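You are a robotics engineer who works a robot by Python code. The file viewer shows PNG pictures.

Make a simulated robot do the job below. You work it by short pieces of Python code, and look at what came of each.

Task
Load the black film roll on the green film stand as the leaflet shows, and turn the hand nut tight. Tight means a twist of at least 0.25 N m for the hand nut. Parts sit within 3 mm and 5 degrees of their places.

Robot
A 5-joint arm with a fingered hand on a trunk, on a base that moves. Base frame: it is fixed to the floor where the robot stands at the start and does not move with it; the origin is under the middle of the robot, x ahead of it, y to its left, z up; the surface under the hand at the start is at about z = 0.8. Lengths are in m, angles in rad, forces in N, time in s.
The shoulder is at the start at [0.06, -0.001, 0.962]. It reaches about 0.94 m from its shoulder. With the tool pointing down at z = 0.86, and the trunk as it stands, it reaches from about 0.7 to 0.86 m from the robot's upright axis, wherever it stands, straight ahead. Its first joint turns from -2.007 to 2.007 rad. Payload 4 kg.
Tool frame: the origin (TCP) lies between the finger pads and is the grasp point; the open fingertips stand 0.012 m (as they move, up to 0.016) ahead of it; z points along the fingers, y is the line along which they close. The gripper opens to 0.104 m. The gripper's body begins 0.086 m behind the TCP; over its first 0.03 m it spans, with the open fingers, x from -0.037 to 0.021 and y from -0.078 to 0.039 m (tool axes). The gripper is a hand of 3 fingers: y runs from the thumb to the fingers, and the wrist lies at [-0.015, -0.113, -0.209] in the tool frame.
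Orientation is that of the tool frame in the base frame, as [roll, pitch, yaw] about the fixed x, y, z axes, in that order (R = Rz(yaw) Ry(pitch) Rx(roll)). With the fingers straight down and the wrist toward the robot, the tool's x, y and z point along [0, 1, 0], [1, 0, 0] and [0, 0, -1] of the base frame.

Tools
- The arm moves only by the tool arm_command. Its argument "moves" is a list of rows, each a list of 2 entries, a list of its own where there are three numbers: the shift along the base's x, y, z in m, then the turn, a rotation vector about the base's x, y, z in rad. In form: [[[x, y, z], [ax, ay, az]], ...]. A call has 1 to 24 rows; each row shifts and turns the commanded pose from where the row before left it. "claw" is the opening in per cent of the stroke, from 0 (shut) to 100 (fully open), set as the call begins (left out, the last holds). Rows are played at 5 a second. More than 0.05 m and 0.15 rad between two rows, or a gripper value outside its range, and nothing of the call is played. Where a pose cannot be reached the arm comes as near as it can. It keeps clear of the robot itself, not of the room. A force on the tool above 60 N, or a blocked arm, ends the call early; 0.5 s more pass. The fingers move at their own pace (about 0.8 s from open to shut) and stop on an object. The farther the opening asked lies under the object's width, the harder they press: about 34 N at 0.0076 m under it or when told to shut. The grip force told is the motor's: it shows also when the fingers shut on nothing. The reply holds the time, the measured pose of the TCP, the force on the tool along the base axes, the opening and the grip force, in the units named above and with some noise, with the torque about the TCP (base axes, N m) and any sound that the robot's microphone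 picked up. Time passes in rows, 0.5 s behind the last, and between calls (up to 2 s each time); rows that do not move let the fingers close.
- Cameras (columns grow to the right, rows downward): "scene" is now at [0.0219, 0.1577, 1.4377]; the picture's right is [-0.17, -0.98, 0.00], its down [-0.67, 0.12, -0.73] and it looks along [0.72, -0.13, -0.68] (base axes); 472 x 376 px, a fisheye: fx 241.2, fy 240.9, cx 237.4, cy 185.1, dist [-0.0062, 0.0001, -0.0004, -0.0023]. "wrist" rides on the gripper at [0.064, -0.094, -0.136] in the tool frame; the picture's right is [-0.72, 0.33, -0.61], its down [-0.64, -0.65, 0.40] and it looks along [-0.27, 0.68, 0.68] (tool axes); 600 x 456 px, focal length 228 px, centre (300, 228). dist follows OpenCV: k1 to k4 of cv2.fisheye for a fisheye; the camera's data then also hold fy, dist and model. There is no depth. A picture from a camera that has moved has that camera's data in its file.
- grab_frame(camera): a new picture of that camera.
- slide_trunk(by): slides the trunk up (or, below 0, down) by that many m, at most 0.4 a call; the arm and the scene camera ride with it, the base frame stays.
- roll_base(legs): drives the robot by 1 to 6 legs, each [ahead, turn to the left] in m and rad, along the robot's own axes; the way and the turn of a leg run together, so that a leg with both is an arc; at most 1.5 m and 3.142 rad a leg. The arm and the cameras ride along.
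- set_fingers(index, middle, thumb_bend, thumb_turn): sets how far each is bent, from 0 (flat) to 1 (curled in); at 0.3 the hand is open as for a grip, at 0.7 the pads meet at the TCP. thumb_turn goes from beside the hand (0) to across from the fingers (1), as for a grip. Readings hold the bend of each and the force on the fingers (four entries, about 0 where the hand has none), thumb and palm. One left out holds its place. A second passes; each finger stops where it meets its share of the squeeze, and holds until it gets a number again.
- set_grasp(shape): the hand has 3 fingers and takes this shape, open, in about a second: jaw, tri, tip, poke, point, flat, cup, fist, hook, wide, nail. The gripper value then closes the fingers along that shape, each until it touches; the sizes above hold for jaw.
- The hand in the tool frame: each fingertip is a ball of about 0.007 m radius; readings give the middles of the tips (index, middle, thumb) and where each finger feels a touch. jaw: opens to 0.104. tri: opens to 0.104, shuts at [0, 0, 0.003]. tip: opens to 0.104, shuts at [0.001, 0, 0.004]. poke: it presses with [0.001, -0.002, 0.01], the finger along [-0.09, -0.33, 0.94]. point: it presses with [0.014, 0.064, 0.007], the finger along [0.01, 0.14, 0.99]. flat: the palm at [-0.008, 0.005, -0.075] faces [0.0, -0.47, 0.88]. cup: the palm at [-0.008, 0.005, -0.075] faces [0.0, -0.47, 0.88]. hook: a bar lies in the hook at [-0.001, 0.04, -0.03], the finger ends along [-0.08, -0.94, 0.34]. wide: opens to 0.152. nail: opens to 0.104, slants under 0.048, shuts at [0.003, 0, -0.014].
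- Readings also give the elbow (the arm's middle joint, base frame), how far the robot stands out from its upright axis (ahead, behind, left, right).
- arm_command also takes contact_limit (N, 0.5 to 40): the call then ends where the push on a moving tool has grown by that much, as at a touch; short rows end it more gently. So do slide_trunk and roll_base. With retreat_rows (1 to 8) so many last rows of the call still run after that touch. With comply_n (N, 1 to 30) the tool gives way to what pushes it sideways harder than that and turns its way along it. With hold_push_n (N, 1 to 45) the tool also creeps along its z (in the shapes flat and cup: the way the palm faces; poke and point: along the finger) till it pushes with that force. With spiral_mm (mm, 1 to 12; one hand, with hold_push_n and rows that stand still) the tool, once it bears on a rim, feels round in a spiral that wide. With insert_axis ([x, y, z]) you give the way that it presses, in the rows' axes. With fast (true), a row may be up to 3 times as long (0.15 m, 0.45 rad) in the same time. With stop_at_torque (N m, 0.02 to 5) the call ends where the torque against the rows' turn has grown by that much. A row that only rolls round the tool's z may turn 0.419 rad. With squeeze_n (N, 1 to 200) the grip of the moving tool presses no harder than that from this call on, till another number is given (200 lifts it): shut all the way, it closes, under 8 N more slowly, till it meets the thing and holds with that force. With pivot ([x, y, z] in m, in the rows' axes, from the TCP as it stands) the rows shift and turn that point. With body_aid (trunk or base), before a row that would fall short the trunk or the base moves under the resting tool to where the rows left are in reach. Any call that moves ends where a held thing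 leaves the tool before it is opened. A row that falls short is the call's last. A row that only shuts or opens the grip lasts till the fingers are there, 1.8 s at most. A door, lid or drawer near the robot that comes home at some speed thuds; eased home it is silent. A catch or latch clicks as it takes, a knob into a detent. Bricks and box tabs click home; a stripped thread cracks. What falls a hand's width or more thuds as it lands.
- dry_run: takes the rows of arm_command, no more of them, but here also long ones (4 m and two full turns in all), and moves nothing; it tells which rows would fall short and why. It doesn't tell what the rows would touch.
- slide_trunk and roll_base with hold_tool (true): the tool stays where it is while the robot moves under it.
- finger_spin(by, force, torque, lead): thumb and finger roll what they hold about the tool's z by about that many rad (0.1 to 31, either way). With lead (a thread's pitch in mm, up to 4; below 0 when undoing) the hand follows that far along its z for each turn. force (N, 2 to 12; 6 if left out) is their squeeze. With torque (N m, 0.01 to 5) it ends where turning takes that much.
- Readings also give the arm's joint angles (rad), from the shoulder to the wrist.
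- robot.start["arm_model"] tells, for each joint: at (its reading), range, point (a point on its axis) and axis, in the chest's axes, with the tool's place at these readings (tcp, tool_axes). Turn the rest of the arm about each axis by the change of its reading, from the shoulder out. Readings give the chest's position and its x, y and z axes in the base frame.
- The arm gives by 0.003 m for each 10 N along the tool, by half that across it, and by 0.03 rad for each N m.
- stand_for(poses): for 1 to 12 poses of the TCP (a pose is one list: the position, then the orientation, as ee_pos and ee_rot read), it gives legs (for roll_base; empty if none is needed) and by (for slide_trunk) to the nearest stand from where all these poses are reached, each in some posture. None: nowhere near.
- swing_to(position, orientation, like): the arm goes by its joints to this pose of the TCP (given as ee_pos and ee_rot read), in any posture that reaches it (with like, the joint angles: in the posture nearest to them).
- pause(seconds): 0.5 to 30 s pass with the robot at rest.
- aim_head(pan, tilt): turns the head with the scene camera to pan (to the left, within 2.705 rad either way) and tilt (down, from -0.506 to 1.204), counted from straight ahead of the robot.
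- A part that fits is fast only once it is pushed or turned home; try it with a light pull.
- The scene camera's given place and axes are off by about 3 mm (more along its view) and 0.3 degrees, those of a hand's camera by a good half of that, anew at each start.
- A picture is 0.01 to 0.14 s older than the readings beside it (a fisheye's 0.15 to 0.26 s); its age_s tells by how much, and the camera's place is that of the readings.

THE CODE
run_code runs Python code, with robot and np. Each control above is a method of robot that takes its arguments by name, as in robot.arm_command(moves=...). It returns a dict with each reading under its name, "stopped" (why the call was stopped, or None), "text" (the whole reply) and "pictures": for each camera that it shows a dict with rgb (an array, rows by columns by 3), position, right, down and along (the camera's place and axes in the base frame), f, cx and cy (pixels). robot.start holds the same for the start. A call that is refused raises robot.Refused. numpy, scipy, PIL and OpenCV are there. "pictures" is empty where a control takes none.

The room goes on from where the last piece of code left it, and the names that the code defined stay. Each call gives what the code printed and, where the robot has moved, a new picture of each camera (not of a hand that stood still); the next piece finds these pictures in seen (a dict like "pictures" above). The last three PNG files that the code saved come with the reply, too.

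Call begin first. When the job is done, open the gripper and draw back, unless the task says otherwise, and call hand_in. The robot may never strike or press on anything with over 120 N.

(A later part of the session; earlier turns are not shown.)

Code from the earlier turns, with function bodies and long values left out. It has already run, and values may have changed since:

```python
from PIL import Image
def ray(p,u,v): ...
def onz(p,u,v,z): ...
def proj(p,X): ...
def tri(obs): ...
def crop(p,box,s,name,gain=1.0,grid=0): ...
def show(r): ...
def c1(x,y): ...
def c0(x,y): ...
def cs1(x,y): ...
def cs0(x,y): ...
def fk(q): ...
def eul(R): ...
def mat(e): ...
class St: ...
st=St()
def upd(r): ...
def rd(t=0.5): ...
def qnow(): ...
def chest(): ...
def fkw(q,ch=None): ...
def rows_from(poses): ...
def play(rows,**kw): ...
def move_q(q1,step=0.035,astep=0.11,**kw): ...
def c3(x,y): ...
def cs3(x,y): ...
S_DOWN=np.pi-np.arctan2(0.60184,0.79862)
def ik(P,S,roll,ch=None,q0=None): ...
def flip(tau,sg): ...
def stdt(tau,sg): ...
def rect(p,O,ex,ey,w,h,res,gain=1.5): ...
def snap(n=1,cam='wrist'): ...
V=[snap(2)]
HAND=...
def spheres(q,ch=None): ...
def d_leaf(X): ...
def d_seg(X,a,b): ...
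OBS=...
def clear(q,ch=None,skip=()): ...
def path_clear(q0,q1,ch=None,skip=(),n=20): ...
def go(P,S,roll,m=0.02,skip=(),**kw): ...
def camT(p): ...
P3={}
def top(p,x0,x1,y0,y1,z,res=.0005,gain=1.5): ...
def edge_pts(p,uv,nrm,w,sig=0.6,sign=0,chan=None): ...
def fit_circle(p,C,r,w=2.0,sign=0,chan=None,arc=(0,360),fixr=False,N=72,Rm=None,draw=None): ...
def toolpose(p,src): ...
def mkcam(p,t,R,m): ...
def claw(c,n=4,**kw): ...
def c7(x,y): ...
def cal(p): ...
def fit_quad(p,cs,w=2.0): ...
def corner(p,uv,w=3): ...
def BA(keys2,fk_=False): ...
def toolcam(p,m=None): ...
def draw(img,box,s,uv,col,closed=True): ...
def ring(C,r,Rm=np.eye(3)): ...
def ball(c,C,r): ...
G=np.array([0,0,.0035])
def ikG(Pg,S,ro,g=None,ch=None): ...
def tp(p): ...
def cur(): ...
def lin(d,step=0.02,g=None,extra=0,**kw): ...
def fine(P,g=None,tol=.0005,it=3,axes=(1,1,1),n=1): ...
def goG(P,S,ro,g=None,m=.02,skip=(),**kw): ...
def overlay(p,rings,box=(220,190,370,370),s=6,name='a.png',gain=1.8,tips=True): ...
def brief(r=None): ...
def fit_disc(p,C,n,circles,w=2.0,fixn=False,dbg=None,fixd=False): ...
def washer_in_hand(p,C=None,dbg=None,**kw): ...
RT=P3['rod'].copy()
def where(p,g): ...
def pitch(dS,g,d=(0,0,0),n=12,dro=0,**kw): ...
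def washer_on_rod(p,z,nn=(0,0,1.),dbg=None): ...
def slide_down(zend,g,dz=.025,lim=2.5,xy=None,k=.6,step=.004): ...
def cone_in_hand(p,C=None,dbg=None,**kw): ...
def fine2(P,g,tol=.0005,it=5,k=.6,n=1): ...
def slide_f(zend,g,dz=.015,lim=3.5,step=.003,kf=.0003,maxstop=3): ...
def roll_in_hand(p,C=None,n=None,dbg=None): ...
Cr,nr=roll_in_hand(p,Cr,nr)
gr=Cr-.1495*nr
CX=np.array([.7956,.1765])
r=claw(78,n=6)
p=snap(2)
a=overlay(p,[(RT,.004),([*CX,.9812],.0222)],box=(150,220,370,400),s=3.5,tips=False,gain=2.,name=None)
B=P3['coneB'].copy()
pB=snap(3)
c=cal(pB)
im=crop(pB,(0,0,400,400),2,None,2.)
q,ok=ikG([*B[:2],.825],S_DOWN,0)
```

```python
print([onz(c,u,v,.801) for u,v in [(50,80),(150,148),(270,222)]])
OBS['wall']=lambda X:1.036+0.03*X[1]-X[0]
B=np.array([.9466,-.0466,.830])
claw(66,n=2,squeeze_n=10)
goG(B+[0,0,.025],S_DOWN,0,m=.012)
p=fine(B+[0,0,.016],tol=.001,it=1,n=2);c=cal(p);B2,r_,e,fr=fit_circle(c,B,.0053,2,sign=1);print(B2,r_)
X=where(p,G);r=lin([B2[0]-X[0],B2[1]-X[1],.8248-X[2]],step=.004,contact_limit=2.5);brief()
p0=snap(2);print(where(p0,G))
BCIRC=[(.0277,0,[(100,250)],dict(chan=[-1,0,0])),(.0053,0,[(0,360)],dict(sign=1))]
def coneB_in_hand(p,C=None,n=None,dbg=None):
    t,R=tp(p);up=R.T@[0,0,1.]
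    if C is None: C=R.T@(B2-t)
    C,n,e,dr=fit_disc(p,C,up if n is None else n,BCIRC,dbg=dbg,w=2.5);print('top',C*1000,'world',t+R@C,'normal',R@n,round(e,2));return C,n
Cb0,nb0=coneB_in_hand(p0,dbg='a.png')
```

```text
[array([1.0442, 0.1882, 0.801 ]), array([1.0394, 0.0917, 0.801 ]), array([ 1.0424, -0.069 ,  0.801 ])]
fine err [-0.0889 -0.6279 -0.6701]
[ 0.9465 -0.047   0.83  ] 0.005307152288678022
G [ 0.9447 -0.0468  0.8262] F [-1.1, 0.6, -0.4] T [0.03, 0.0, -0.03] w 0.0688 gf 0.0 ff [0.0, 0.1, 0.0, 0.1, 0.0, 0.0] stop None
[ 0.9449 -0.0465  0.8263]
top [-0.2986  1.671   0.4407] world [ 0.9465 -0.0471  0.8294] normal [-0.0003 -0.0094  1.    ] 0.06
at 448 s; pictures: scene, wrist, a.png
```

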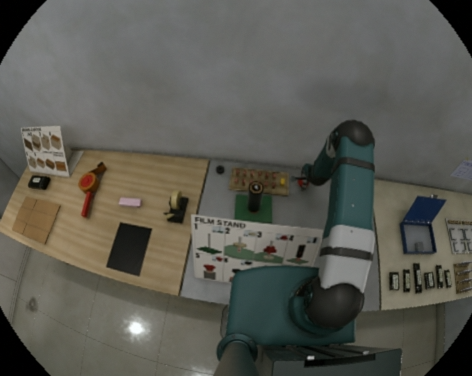

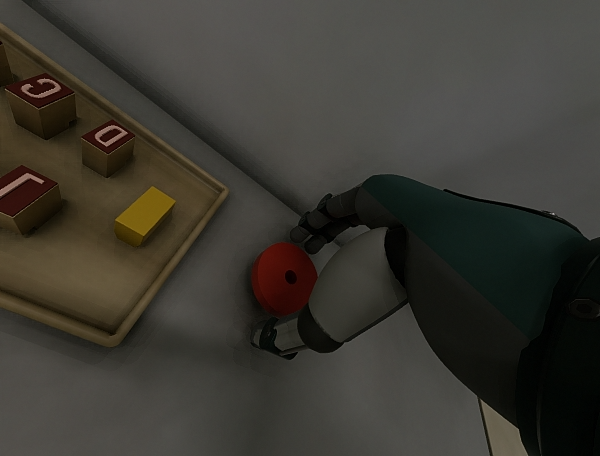

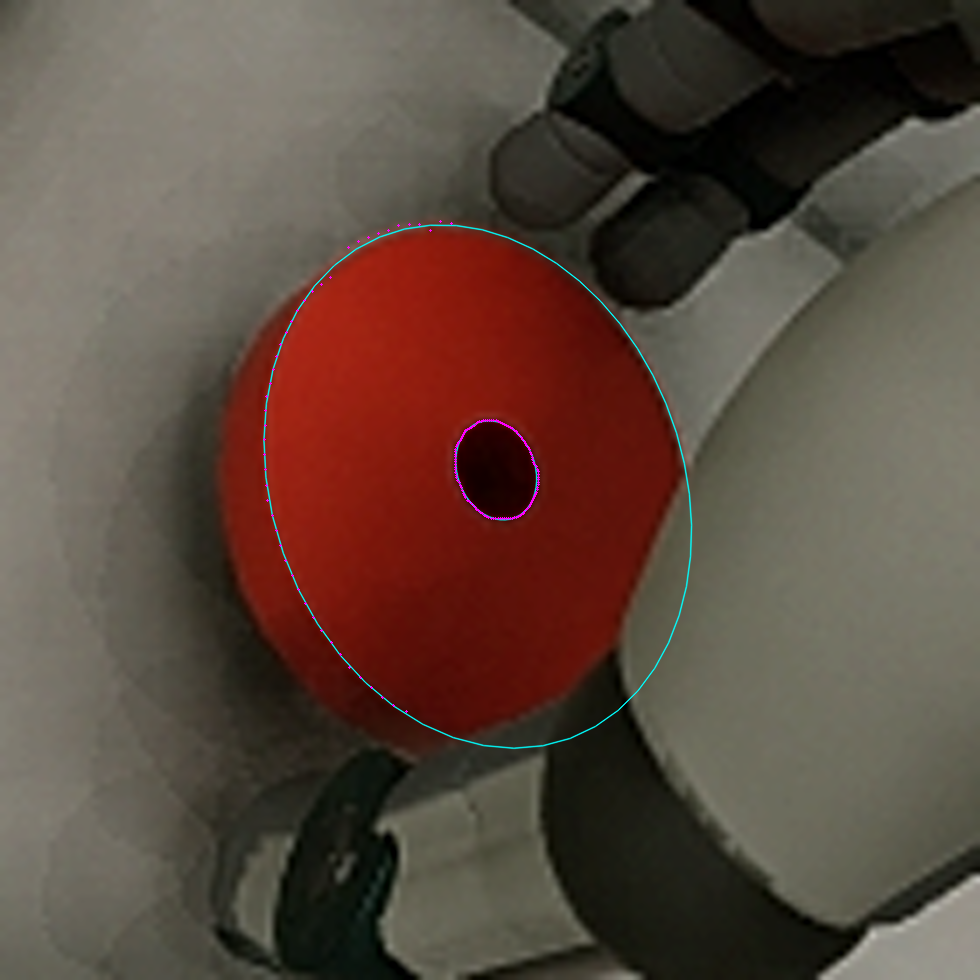

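```python
lin([.0018,-.0003,-.0014]);p0=snap(2);print(where(p0,G));Cb0,nb0=coneB_in_hand(p0)
r=claw(0,n=8,squeeze_n=10);brief();print(r['fingertips'])
lin([0,0,.01],step=.003);brief()
p1=snap(3);Cb,nb=coneB_in_hand(p1,Cb0)
rd(5);p2=snap(3);Cb,nb=coneB_in_hand(p2,Cb0,dbg='a.png');brief()
```

```text
[ 0.9471 -0.0472  0.8258]
top [ 0.4362 -1.019  -1.1917] world [ 0.9461 -0.0466  0.8305] normal [ 0.0084 -0.017   0.9998] 0.08
G [ 0.9477 -0.0474  0.8257] F [0.0, -0.3, 0.5] T [-0.01, 0.04, 0.0] w 0.0471 gf 10.1 ff [4.5, 4.9, 0.1, 0.0, 9.3, 0.1] stop None
    mean force: [0.05, 0.18, 0.12]
    touch: [[0.0089, 0.0245, 0.0041], [-0.0073, 0.0253, 0.0036], [0.0015, -0.027, 0.0035]]
[[0.0089, 0.0302, 0.0039], [-0.0093, 0.0308, 0.0043], [0.0003, -0.0331, 0.0033]]
G [ 0.9477 -0.0473  0.8348] F [0.2, 0.5, -0.6] T [0.02, 0.01, 0.0] w 0.0471 gf 10.1 ff [4.5, 4.9, 0.1, 0.0, 9.1, 0.0] stop None
    touch: [[0.0078, 0.025, 0.0042], [-0.0074, 0.0253, 0.0035], [0.0012, -0.027, 0.0032]]
top [ 1.1691 -0.109  -1.8655] world [ 0.9478 -0.0459  0.8402] normal [ 0.0048 -0.0378  0.9993] 0.08
top [ 1.1239 -0.1725 -2.0358] world [ 0.9477 -0.046   0.8403] normal [ 0.0019 -0.0446  0.999 ] 0.08
G [ 0.9478 -0.0473  0.8347] F [0.5, -0.5, -1.0] T [0.02, -0.02, 0.0] w 0.0471 gf 10.1 ff [4.7, 5.0, 0.0, 0.0, 9.5, 0.1] stop None
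    mean force: [0.12, -0.07, -0.04]
    touch: [[0.0087, 0.025, 0.0032], [-0.0075, 0.0251, 0.005], [0.0009, -0.0268, 0.0026]]
at 459 s; pictures: scene, wrist, a.png
```

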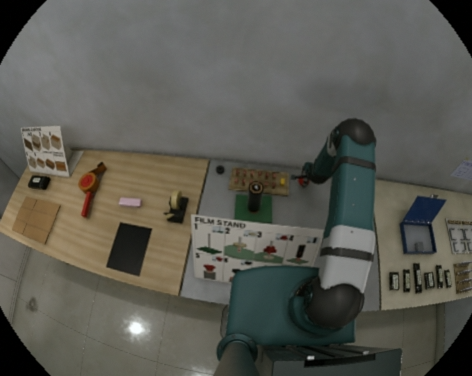

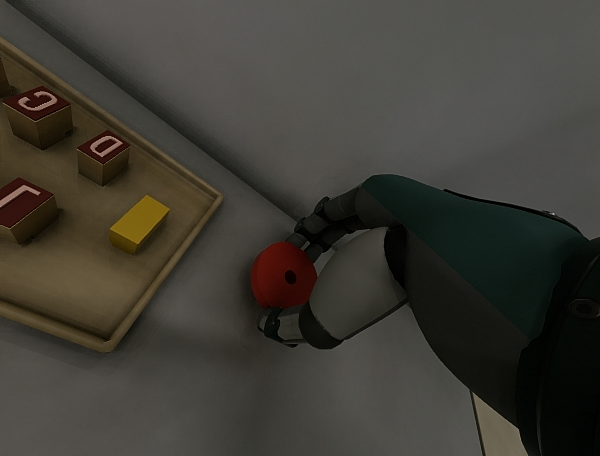

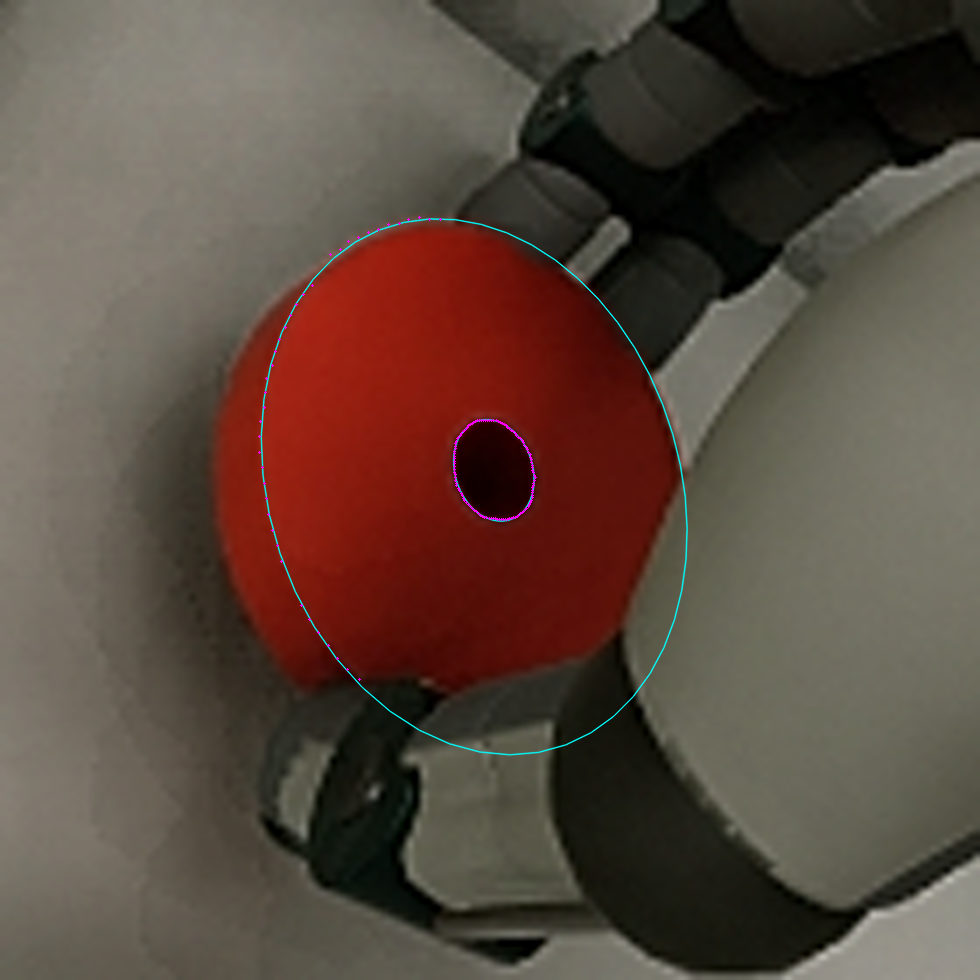

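```python
red=dict(chan=[-1,.5,.5])
BCIRC=[(.0277,0,[(8,45),(95,125)],red),(.0277,-.009,[(150,215)],red),(.0053,0,[(0,360)],dict(sign=1))]
coneB_in_hand(p0,Cb0);coneB_in_hand(p2,Cb0)
lin([-.03,0,.06],step=.012)
goG([.87,.02,1.05],S_DOWN,0,step=.02)
goG([.80,.125,1.045],S_DOWN,0,step=.015)
p=snap(3);Cb,nb=coneB_in_hand(p,Cb0,dbg='a.png');brief()
c=cal(p);print('roll top',fit_circle(c,[*CX,.9812],.0222,2,sign=-1))
overlay(p,[(RT,.004),([*CX,.9812],.0222)],box=(130,200,340,340),s=6,tips=False,gain=2.,name='b.png');
```

```text
top [-0.0611 -0.3441 -0.1208] world [ 0.9467 -0.0472  0.8294] normal [0.0138 0.0084 0.9999] 0.07
top [ 0.3473  0.898  -0.3843] world [ 0.9487 -0.0469  0.8387] normal [ 0.0044 -0.0209  0.9998] 0.07
top [ 0.2684  1.0701 -0.4641] world [0.7994 0.1275 1.0484] normal [ 0.0127 -0.0007  0.9999] 0.05
G [0.7987 0.1268 1.0442] F [0.3, 0.3, -0.7] T [-0.01, 0.0, -0.01] w 0.0468 gf 10.1 ff [4.8, 5.7, 0.0, 0.0, 10.0, 0.0] stop None
    mean force: [0.34, 0.15, -0.37]
    touch: [[0.0074, 0.0263, 0.0038], [-0.0071, 0.0246, 0.0045], [0.0008, -0.0278, 0.0029]]
roll top (array([0.7954, 0.1766, 0.9812]), np.float64(0.022176533379960804), np.float64(0.06805143911979365), np.float64(1.0))
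at 465 s; pictures: scene, wrist, a.png, b.png
```

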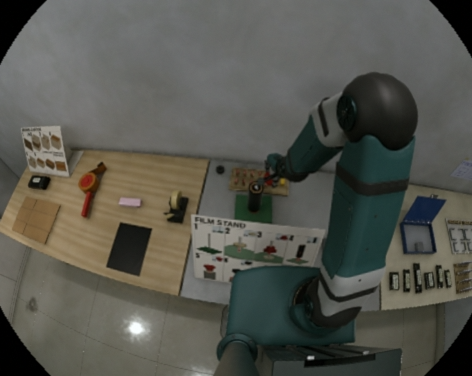

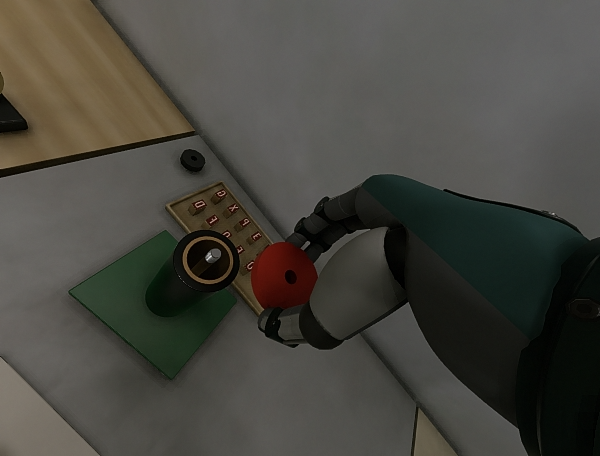

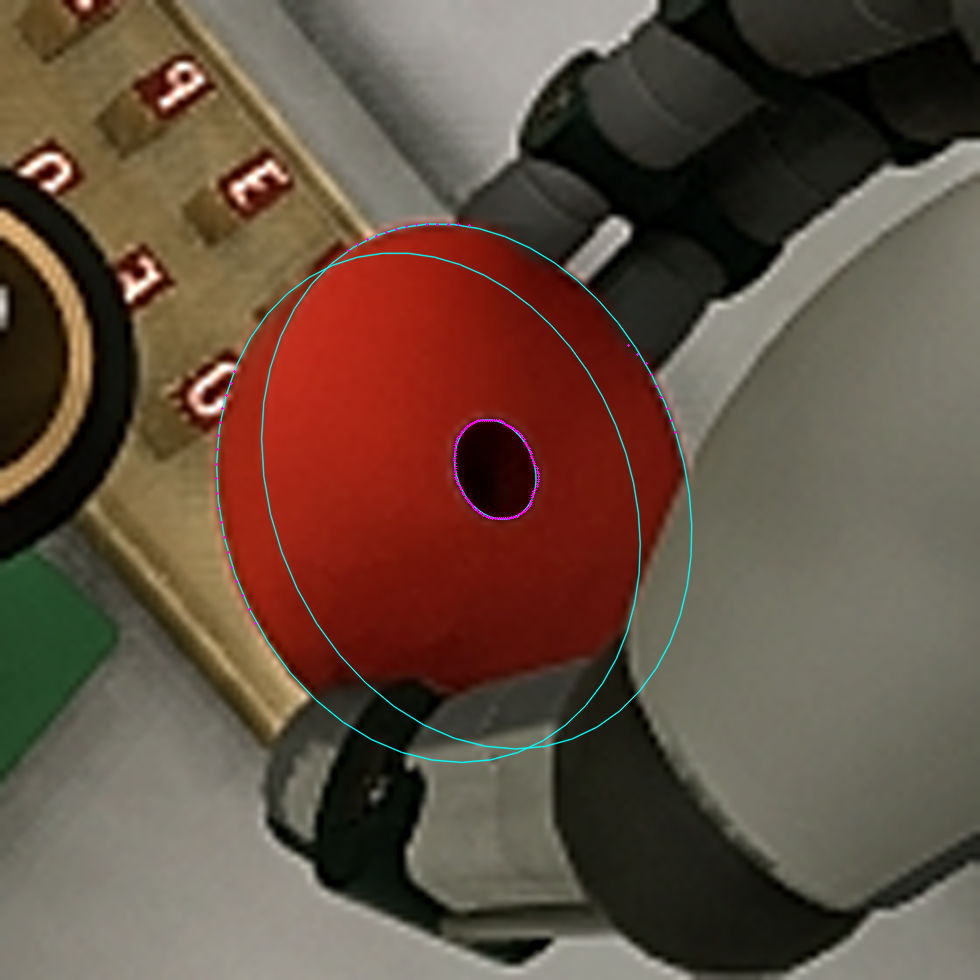

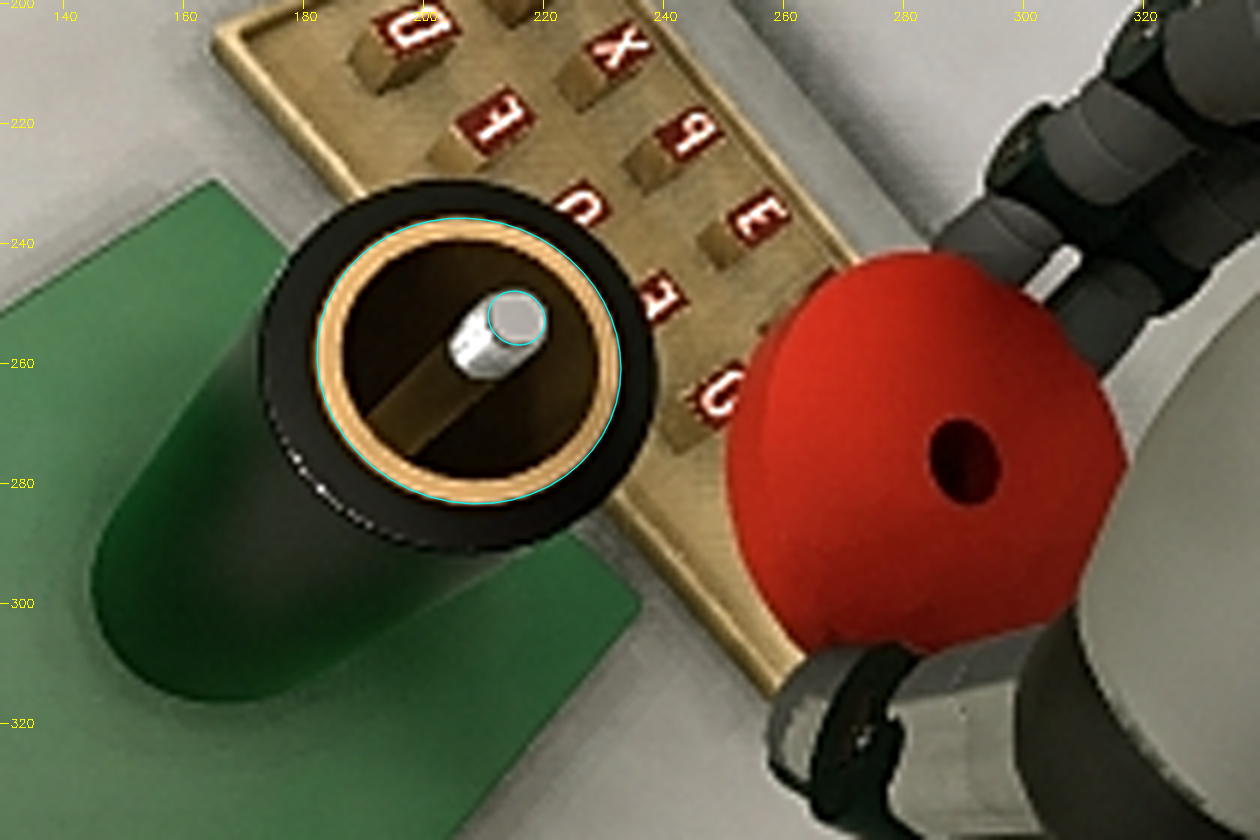

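```python
t,R=tp(p);up=R.T@[0,0,1.]
gb=np.array([.0004,.0006,-.0008])-.0295*up
RT[:2]=[.7956,.1767]
goG(RT+[0,0,.012],S_DOWN,0,g=gb,step=.01,skip=('rod','stack'))
X=where(snap(),gb);lin(RT+[0,0,.004]-X,g=gb,step=.003)
p=fine2(RT+[0,0,.004],gb)
r=lin([0,0,-.014],step=.001,contact_limit=2.5);brief()
p=snap(2);print((where(p,gb)-RT)*1000);brief();coneB_in_hand(p,Cb)
overlay(p,[([*CX,.9812],.0222)],box=(190,220,350,360),s=6,tips=False);
```

```text
fine err [ 0.1753  0.0858 -0.0154] 4
STOPPED stopped in row 8: the force on the tool changed by as much as was asked; the commanded pose now lies on the row's line, as far along as the tool got
G [0.7949 0.1757 1.0212] F [-0.6, -0.4, 0.2] T [0.0, -0.01, -0.01] w 0.0474 gf 10.1 ff [4.8, 5.3, 0.0, 0.0, 10.1, 0.0] stop stopped in row 8: the force on the tool changed by as much as was asked; the commanded pose now lies on the row's line, as far along as the tool got
    touch: [[0.0076, 0.0251, 0.0036], [-0.0067, 0.0248, 0.0033], [0.0013, -0.0268, 0.0021]]
[-1.0458 -0.3685 -2.2299]
G [0.7947 0.1756 1.0212] F [-1.0, -0.2, 0.9] T [0.0, 0.01, 0.02] w 0.0474 gf 10.0 ff [4.8, 5.3, 0.0, 0.1, 10.0, 0.0] stop None
    mean force: [-0.42, -0.41, 0.41]
    touch: [[0.008, 0.0247, 0.0044], [-0.0069, 0.0254, 0.0036], [0.0012, -0.0274, 0.0037]]
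top [ 0.9167  0.3538 -1.2148] world [0.7942 0.1766 1.0254] normal [0.0079 0.0095 0.9999] 0.06
at 476 s; pictures: scene, wrist, a.png
```

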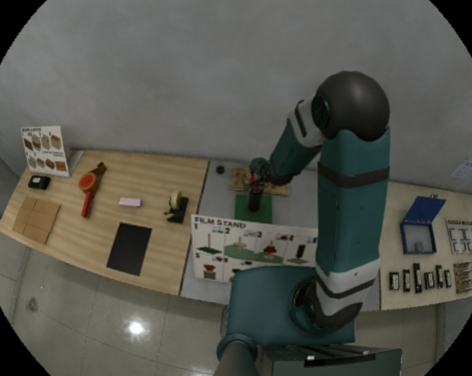

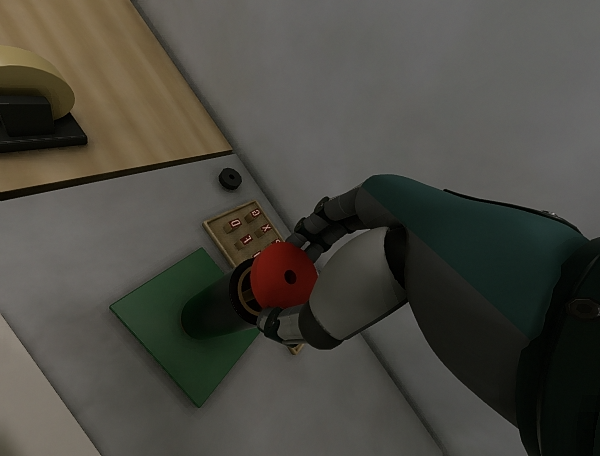

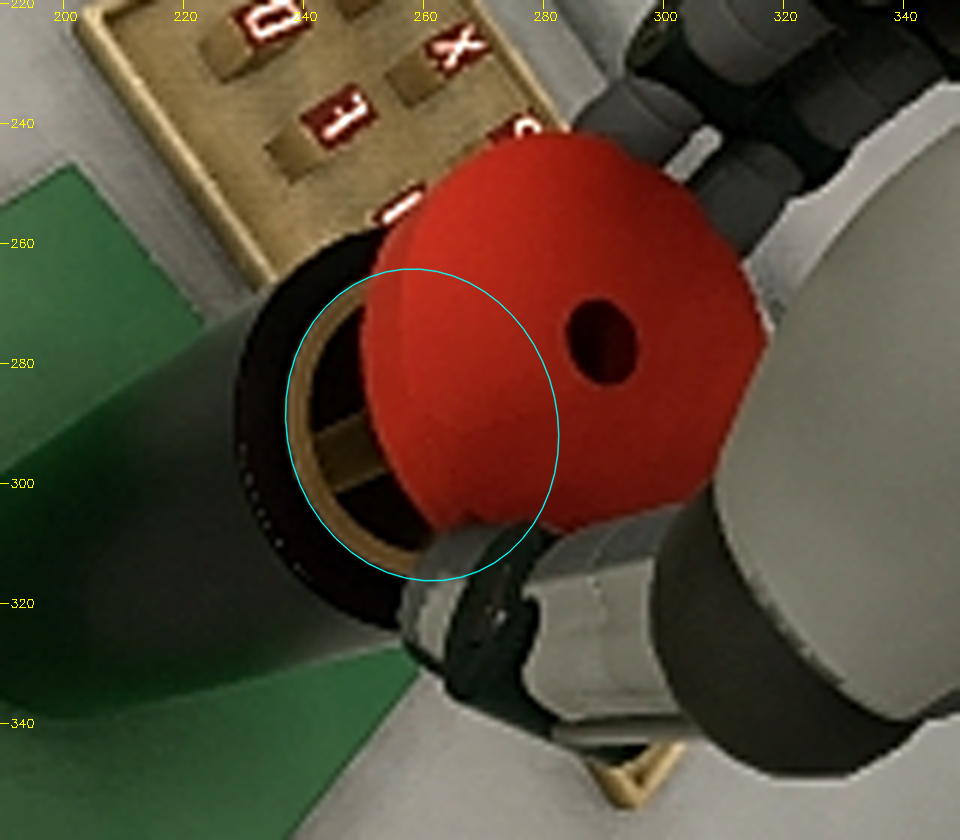

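```python
r=rd(2);print(r['mean force'])
lin([-.0003,-.0003,0],g=gb)
r=lin([0,0,-.008],step=.001,contact_limit=3.5);brief()
r=rd(1.5);t,R=cur();print((t+R@gb-RT)*1000,r['mean force'])
```

```text
[-0.2, 0.08, 0.35]
STOPPED stopped in row 4: the force on the tool changed by as much as was asked; the commanded pose now lies on the row's line, as far along as the tool got
G [0.795  0.1753 1.0211] F [-1.0, -0.1, 1.9] T [-0.04, -0.03, 0.0] w 0.0474 gf 9.6 ff [5.1, 5.2, 0.0, 0.1, 10.0, 0.0] stop stopped in row 4: the force on the tool changed by as much as was asked; the commanded pose now lies on the row's line, as far along as the tool got
    touch: [[0.0071, 0.0247, 0.004], [-0.0065, 0.0255, 0.0026], [0.0009, -0.0263, 0.003]]
[-0.1737 -0.7757 -1.761 ] [-0.14, 0.19, 1.66]
at 481 s; pictures: scene, wrist
```

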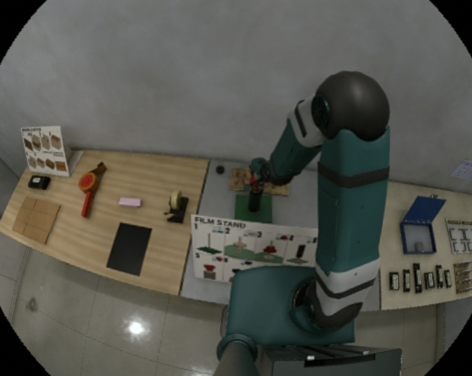

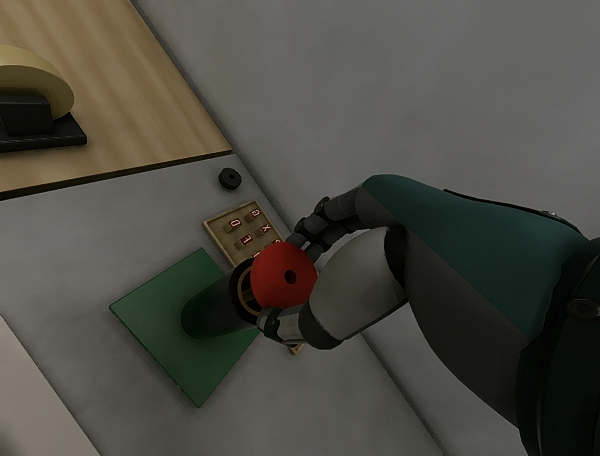

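```python
pc=snap(4)
lin([0,0,.004]);p=snap(4);brief()
def rod_in_tool(p,dbg=None):
    t,R=tp(p);up=R.T@[0,0,1.];C=R.T@(np.array([.7955,.1765,.9812])-t)
    cir=[(.0222,0,[(125,255)],dict(sign=-1)),(.019,0,[(130,250)],dict(sign=1))]
    C2,n,e,dr=fit_disc(p,C,up,cir,w=2,fixn=True,fixd=True,dbg=dbg);return C2+(.9977-.9812)*up,(C2-C)*1000
for q_ in (pc,p):
    x,d=rod_in_tool(q_);print('rod top in tool',x*1000,d)
    Cb,nb=coneB_in_hand(q_,Cb);print(' bottom',(Cb-.0295*nb)*1000,'n',nb)
box=(215,235,330,330);s_=11
im=crop(p,box,s_,None,3.0);tc=toolcam(p);t,R=tp(p);up=R.T@[0,0,1.]
x,d=rod_in_tool(p)
for k in (0.02,.03,.04): draw(im,box,s_,proj(tc,ring(x-k*up,.005)),(0,255,255))
draw(im,box,s_,proj(tc,np.array([Cb,Cb-.08*nb])),(255,255,0),False)
draw(im,box,s_,proj(tc,ring(Cb-.0295*nb,.0158)),(255,255,0));draw(im,box,s_,proj(tc,ring(Cb-.02*nb,.0185)),(255,255,0))
Image.fromarray(im).save('a.png')
```

```text
G [0.7948 0.1751 1.0247] F [-0.8, -0.4, -1.2] T [-0.01, 0.0, -0.01] w 0.0474 gf 10.2 ff [4.9, 5.4, 0.0, 0.0, 9.9, 0.0] stop None
    mean force: [-0.35, 0.0, 0.01]
    touch: [[0.0081, 0.025, 0.0043], [-0.0074, 0.0253, 0.0036], [0.0015, -0.0272, 0.0029]]
rod top in tool [ 0.4661  1.7484 26.4619] [-0.188   0.408   0.0022]
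top [ 0.9721  0.3184 -1.3775] world [0.7944 0.1764 1.0255] normal [0.0017 0.01   0.9999] 0.08
 bottom [ 0.6334  0.0946 28.1197] n [ 0.0115  0.0076 -0.9999]
rod top in tool [ 1.3175  1.9574 30.5913] [0.1316 0.7179 0.0011]
top [ 0.9319  0.3882 -1.0776] world [0.7947 0.1759 1.0294] normal [0.0065 0.0113 0.9999] 0.07
 bottom [ 0.6119  0.0512 28.4187] n [ 0.0108  0.0114 -0.9999]
at 482 s; pictures: scene, wrist, a.png
```

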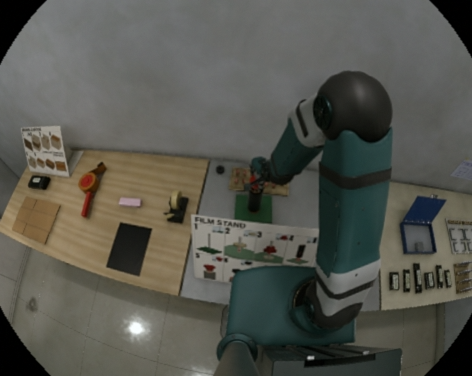

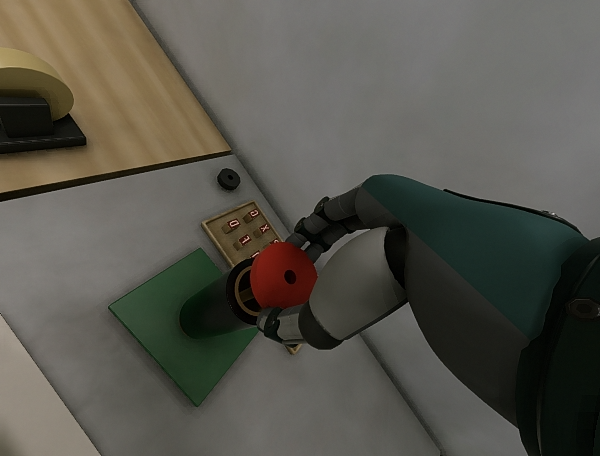

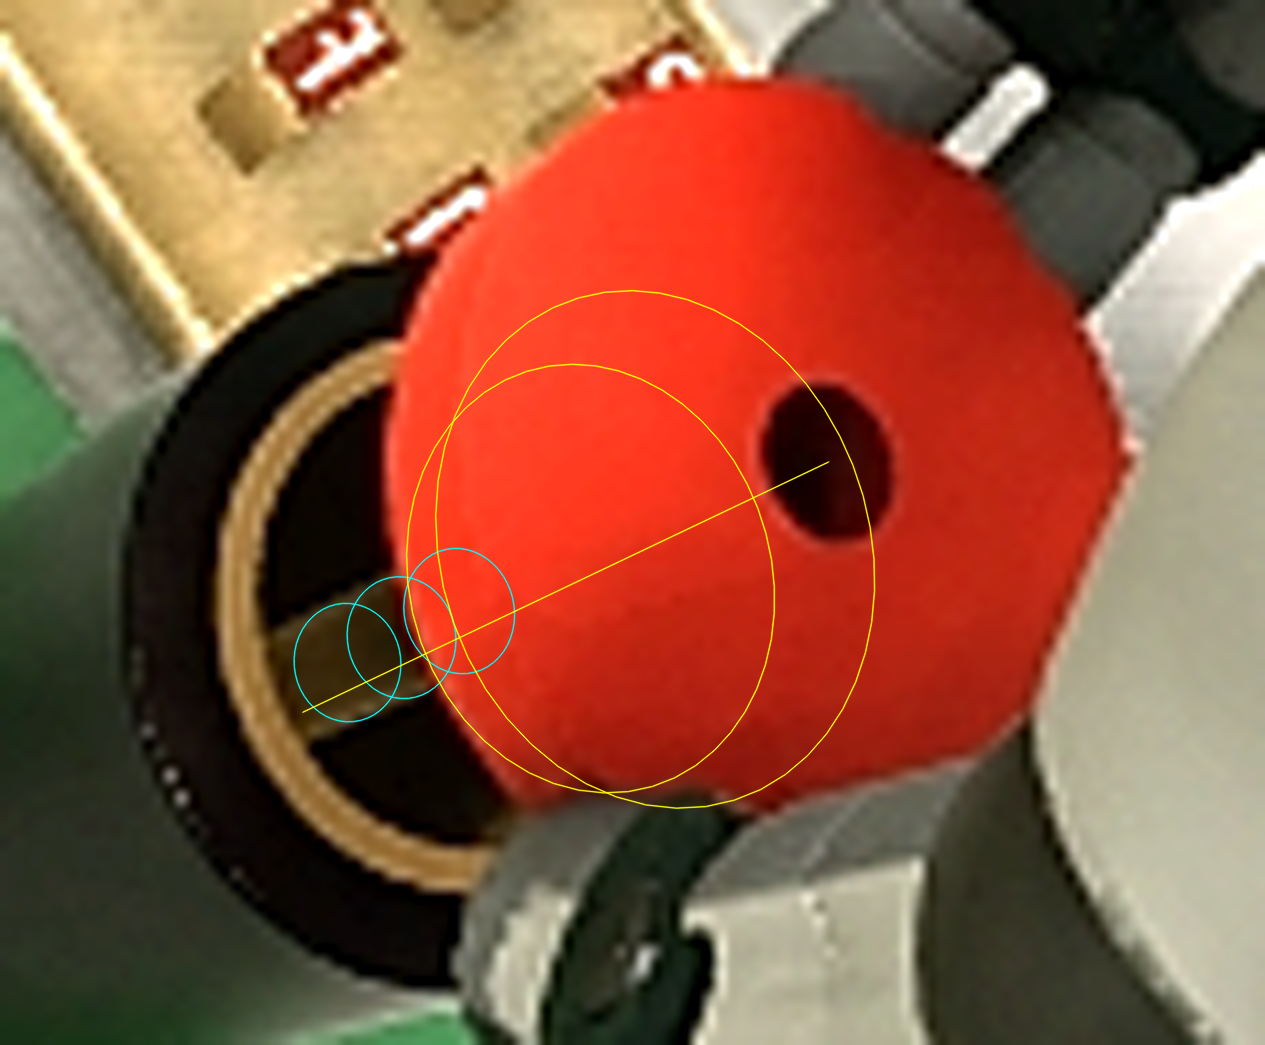

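```python
gb=np.array([.0006,.0001,.0283])
def servo(fn,g,it=5,k=.7,tol=.0004,n=2):
    for i in range(it+1):
        p=snap(n);t,R=tp(p);x=fn(p);e=R@(x-g);print('err',e*1000)
        if np.linalg.norm(e[:2])<tol or i==it: return p
        lin([e[0]*k,e[1]*k,0],g=g)
p=servo(lambda p:rod_in_tool(p)[0],gb)
r=lin([0,0,-.012],step=.001,contact_limit=3);brief()
p=snap(2);print(tp(p)[1]@(rod_in_tool(p)[0]-gb)*1000,st.r['mean force'])
```

```text
err [ 1.5232  1.2307 -2.2357]
err [ 0.6759  0.3808 -1.6231]
err [ 0.631   0.3501 -1.5738]
err [-0.5075  0.1331 -1.2569]
err [-0.4774  0.1428 -1.2908]
err [-0.4822  0.1375 -1.2911]
G [0.7959 0.1765 1.0121] F [1.0, -0.4, -0.3] T [0.0, 0.0, -0.03] w 0.0468 gf 9.3 ff [5.5, 4.8, 0.0, 0.0, 9.6, 0.0] stop None
    touch: [[0.0074, 0.0269, 0.0042], [-0.0076, 0.0248, 0.0041], [0.0006, -0.0276, 0.0029]]
[-0.008  -0.4679 10.496 ] [0.22, -0.15, 0.03]
at 490 s; pictures: scene, wrist
```

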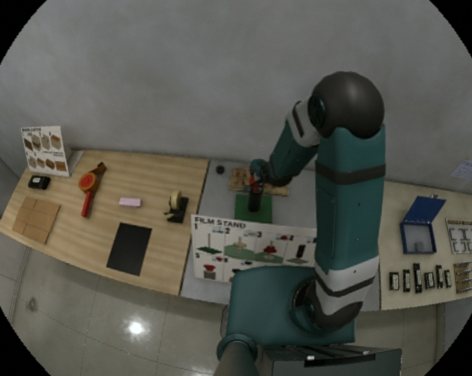

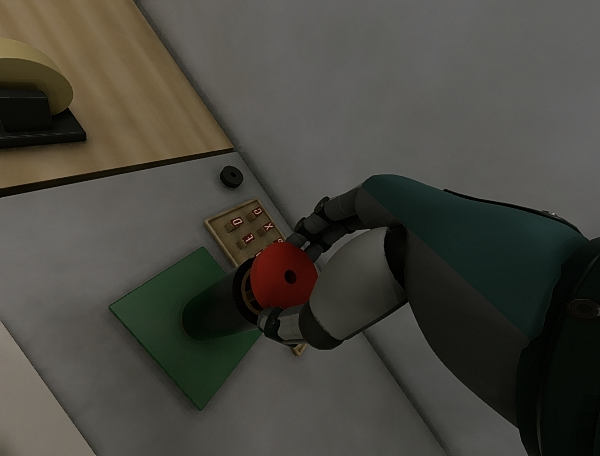

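```python
r=lin([0,0,-.030],step=.0015,contact_limit=4);brief()
p=snap(3);brief();coneB_in_hand(p,Cb)
overlay(p,[([*CX,.9902],.0277),(RT,.004)],box=(190,220,350,360),s=6,tips=False);
```

```text
STOPPED stopped in row 20: the force on the tool changed by as much as was asked; the commanded pose now lies on the row's line, as far along as the tool got
G [0.797  0.1767 0.9855] F [-0.3, -0.3, 1.6] T [0.0, -0.04, 0.02] w 0.0472 gf 10.5 ff [5.3, 5.8, 0.1, 0.0, 10.2, 0.1] stop stopped in row 20: the force on the tool changed by as much as was asked; the commanded pose now lies on the row's line, as far along as the tool got
    touch: [[0.008, 0.0261, 0.0034], [-0.0071, 0.0255, 0.0041], [0.0007, -0.0275, 0.0027]]
G [0.7962 0.1764 0.9856] F [1.7, -1.0, 1.3] T [0.02, 0.01, -0.03] w 0.0472 gf 9.8 ff [5.9, 6.4, 0.1, 0.0, 9.5, 0.1] stop None
    mean force: [1.14, -0.02, 1.11]
    touch: [[0.0084, 0.0261, 0.0037], [-0.0073, 0.0251, 0.004], [0.0009, -0.027, 0.0035]]
top [-1.5735  5.209   6.7724] world [0.8012 0.1764 0.9824] normal [-0.1477 -0.0559  0.9874] 0.15
at 495 s; pictures: scene, wrist, a.png
```

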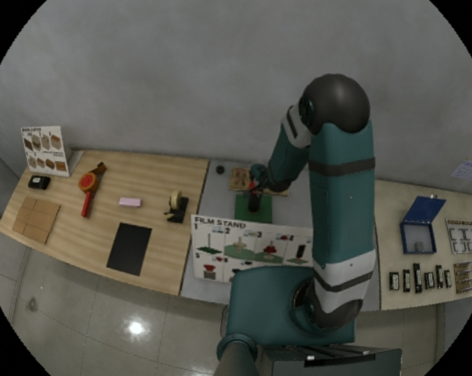

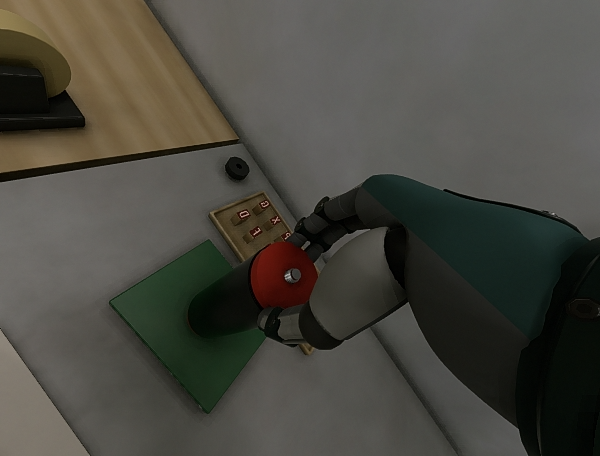

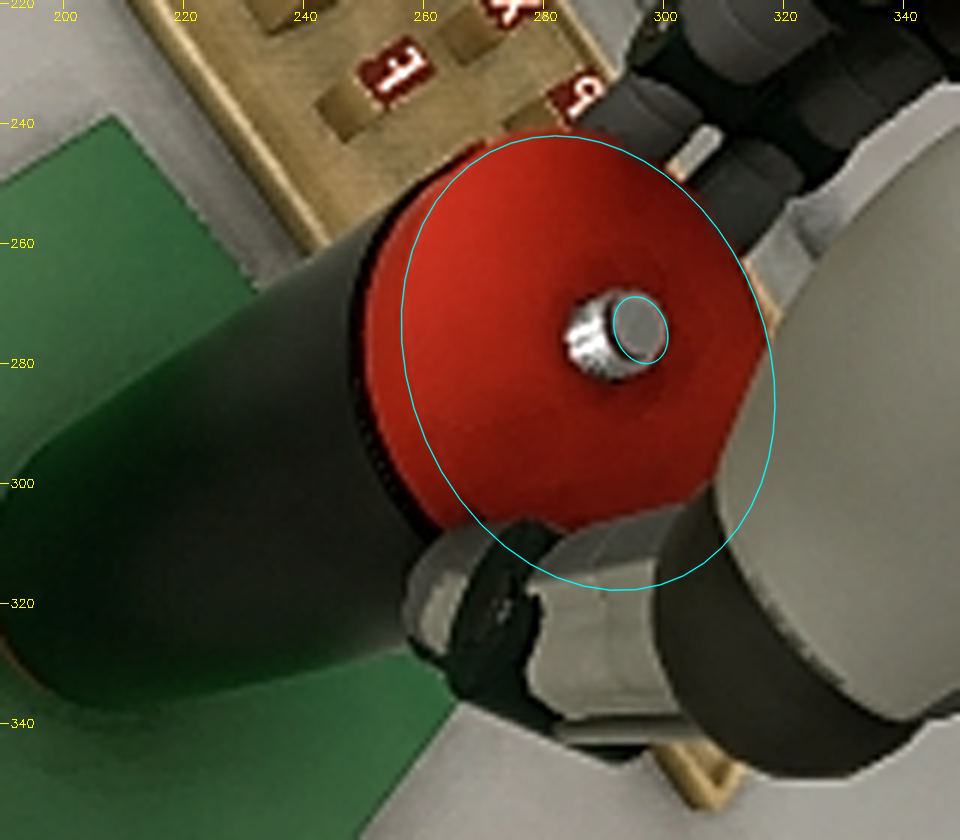

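```python
r=claw(72,n=6);brief()
lin([0,0,.05],step=.008,contact_limit=4)
p=snap(3);c=cal(p)
a=overlay(p,[([*CX,.9902],.0277),([*CX,.9812],.029),(RT,.004)],box=(190,240,320,350),s=6,tips=False,name=None)
goG([.745,.15,1.06],S_DOWN,0);p2=snap(3)
u,v=proj(cal(p2),RT)[0].astype(int)
b=overlay(p2,[([*CX,.9902],.0277),([*CX,.9812],.029),(RT,.004)],box=(u-70,v-45,u+60,v+65),s=6,tips=False,name=None)
Image.fromarray(np.hstack([a,b])).save('a.png')
N=P3['nut'].copy()
upd(robot.set_grasp(shape='tip'));claw(52,n=2)
goG([.84,.29,1.06],S_DOWN,0)
goG([.90,.31,.88],S_DOWN-.12,0)
pN=snap(4);c=cal(pN);print(fit_circle(c,N,.005,2,sign=1));u,v=proj(c,N)[0].astype(int)
overlay(pN,[],box=(u-45,v-40,u+45,v+45),s=10,tips=False,name='b.png',gain=3.5);
```

```text
G [0.7953 0.1759 0.9852] F [0.1, 0.3, 0.6] T [0.02, -0.01, -0.03] w 0.0757 gf 0.1 ff [0.0, 0.1, 0.0, 0.0, 0.0, 0.1] stop None
    mean force: [0.21, -0.02, 0.46]
(array([0.9845, 0.3461, 0.8215]), np.float64(0.00533237909555715), np.float64(0.08450944762242432), np.float64(1.0))
at 509 s; pictures: scene, wrist, a.png, b.png
```

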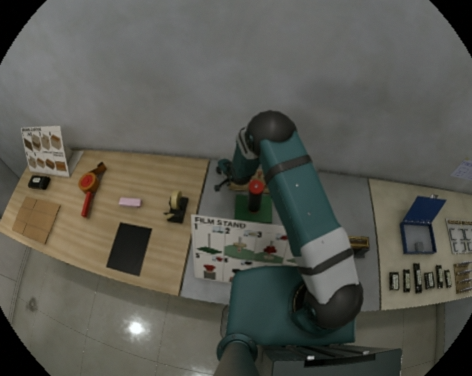

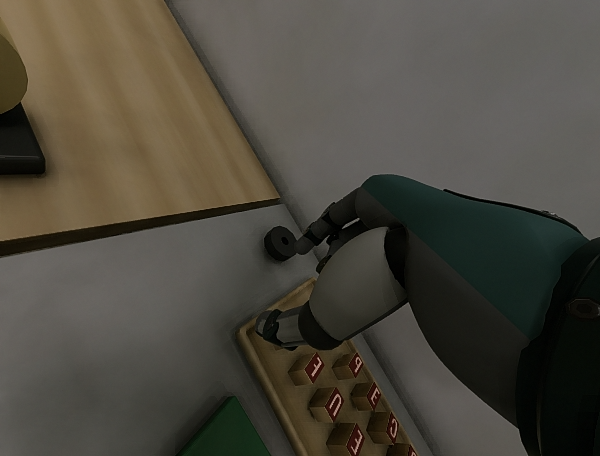

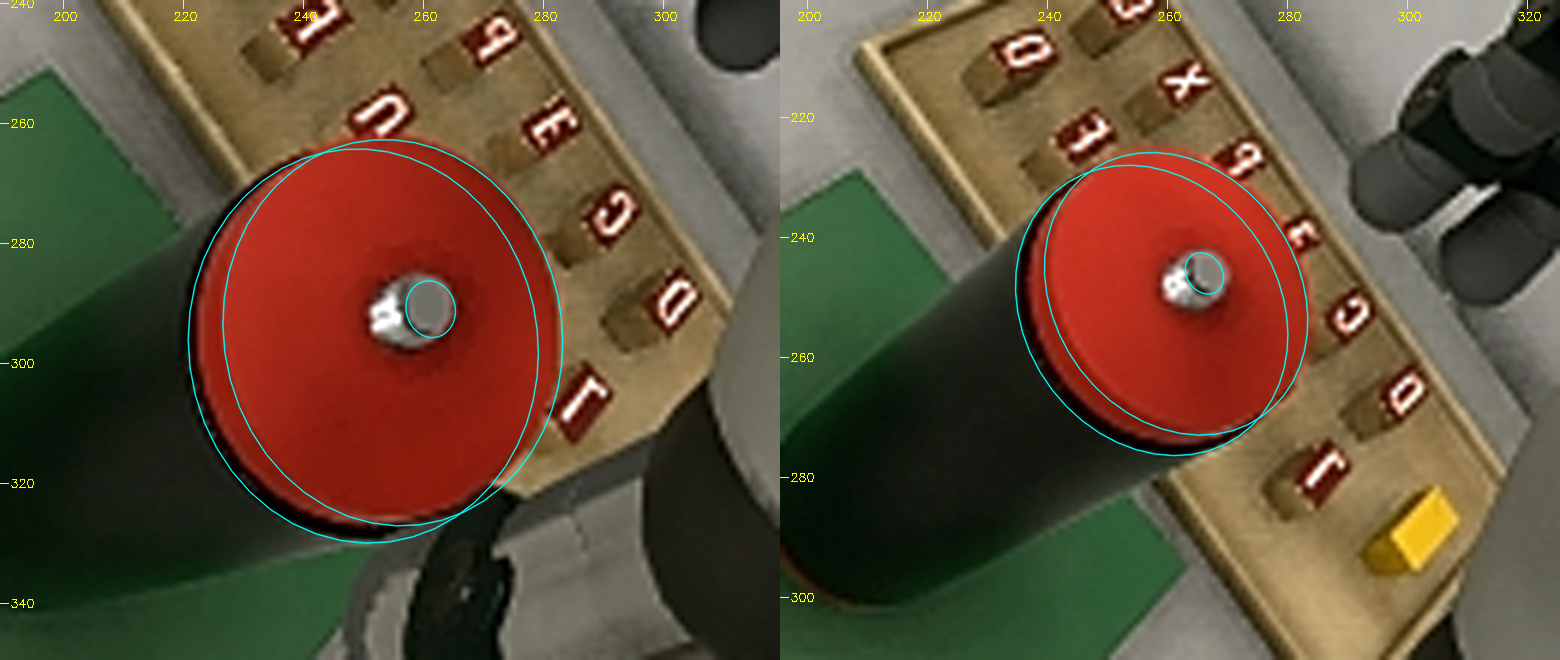

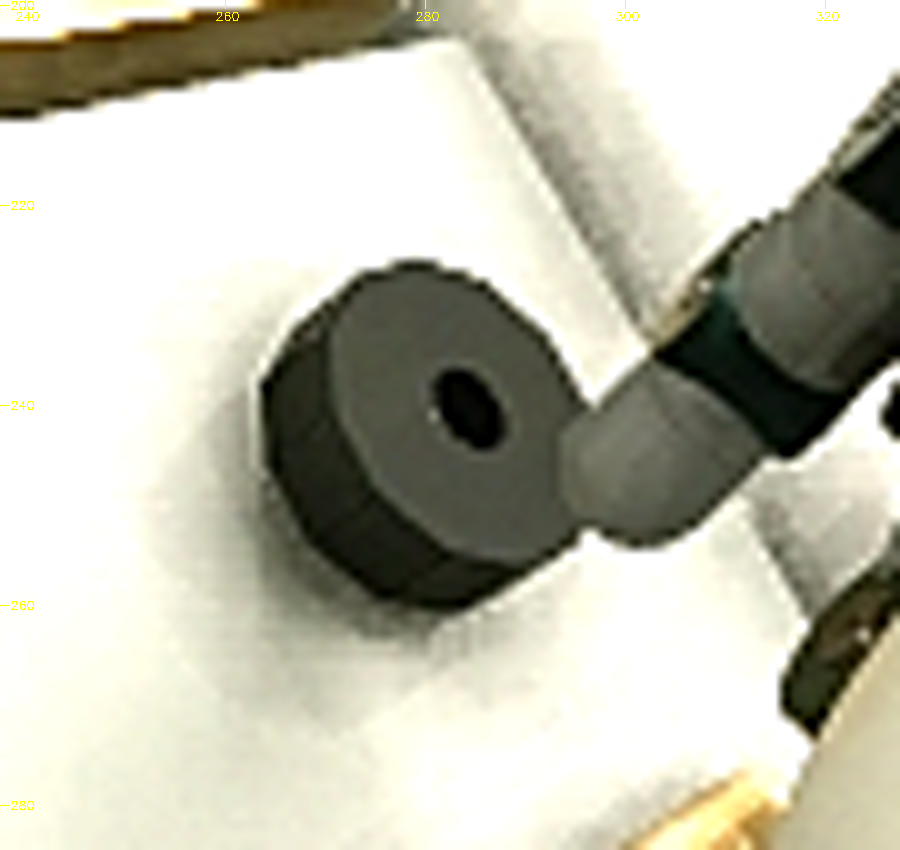

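```python
N=np.array([.984,.346,.8218])
q,ok=ikG([*N[:2],.8155],S_DOWN,0);print(ok,q,clear(q))
goG(N+[-.01,0,.05],S_DOWN,0,m=.01)
goG(N+[0,0,.022],S_DOWN,0,m=.005,step=.01,contact_limit=3)
p=fine(N+[0,0,.016],tol=.001,it=1,n=3);c=cal(p);N2,r_,e,fr=fit_circle(c,N,.0053,2,sign=1);print(N2,r_,e)
Nt,e=tri([(cal(q_),*proj(cal(q_),fit_circle(cal(q_),N,.0053,2,sign=1)[0])[0]) for q_ in (p,pN,V[3],V[2])]);print(Nt,e)
overlay(p,[(N2,.0053),(N2,.021),(N2-[0,0,.013],.021)],box=(220,220,350,360),s=7,gain=3);brief()
```

```text
True [-0.4735  1.4279  1.0811 -0.0131  0.    ] {'leaf': (0.122, 'fore'), 'wall': (-0.003, 'h10'), 'table': (0.027, 'h10'), 'rod': (0.07, 'fore'), 'stack': (0.065, 'fore')}
Traceback (most recent call last):
  File "code84", line 4, in <module>
    goG(N+[-.01,0,.05],S_DOWN,0,m=.01)
    ~~~^^^^^^^^^^^^^^^^^^^^^^^^^^^^^^^
  File "code32", line 26, in goG
    if not ok or min(v[0] for v in c.values())<m: raise Exception(f'no go {ok} {q} {c}')
                                                  ^^^^^^^^^^^^^^^^^^^^^^^^^^^^^^^^^^^^^^
Exception: no go True [-0.4801  1.2566  1.2595 -0.0203  0.    ] {'leaf': (0.099, 'fore'), 'wall': (0.007, 'h10'), 'table': (0.083, 'h10'), 'rod': (0.035, 'h1'), 'stack': (0.03, 'h2')}
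at 509 s; pictures: none, as the robot has not moved
```

```python
c=cal(pN);print([onz(c,u,v,.801) for u,v in [(283.3,203.3),(299,227),(318,262)]])
HAND[10]=((0,0.044,-0.03),.014)
OBS['wall']=lambda X:1.040+0.03*X[1]-X[0]
q,ok=ikG([*N[:2],.8155],S_DOWN,0);print(ok,q,clear(q))
goG(N+[-.01,0,.05],S_DOWN,0,m=.01)
goG(N+[0,0,.022],S_DOWN,0,m=.005,step=.01,contact_limit=3)
p=fine(N+[0,0,.016],tol=.001,it=1,n=3);c=cal(p);N2,r_,e,fr=fit_circle(c,N,.0053,2,sign=1);print(N2,r_,e)
Nt,e=tri([(cal(q_),*proj(cal(q_),fit_circle(cal(q_),N,.0053,2,sign=1)[0])[0]) for q_ in (p,pN,V[3],V[2])]);print(Nt,e)
overlay(p,[(N2,.0053),(N2,.021),(N2-[0,0,.013],.021)],box=(220,220,350,360),s=7,gain=3);brief()
```

```text
[array([1.05  , 0.4014, 0.801 ]), array([1.0519, 0.3582, 0.801 ]), array([1.0459, 0.2995, 0.801 ])]
True [-0.4735  1.4279  1.0811 -0.0131  0.    ] {'leaf': (0.122, 'fore'), 'wall': (0.011, 'h5'), 'table': (0.033, 'h10'), 'rod': (0.07, 'fore'), 'stack': (0.065, 'fore')}
fine err [-1.2552 -1.1913 -0.3729]
[0.9838 0.3467 0.8218] 0.005511602497322423 0.07790663796115896
[0.9834 0.3462 0.8217] [array([-0.1,  0.9]), array([-0.5,  0.1]), array([ 0.4, -0.7]), array([0. , 0.1])]
G [0.9854 0.3474 0.8383] F [-0.4, 0.6, -0.1] T [0.01, -0.02, -0.04] w 0.0539 gf 0.1 ff [0.0, 0.1, 0.0, 0.0, 0.0, 0.0] stop None
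    mean force: [-0.5, -0.1, 0.0]
at 513 s; pictures: scene, wrist, a.png
```

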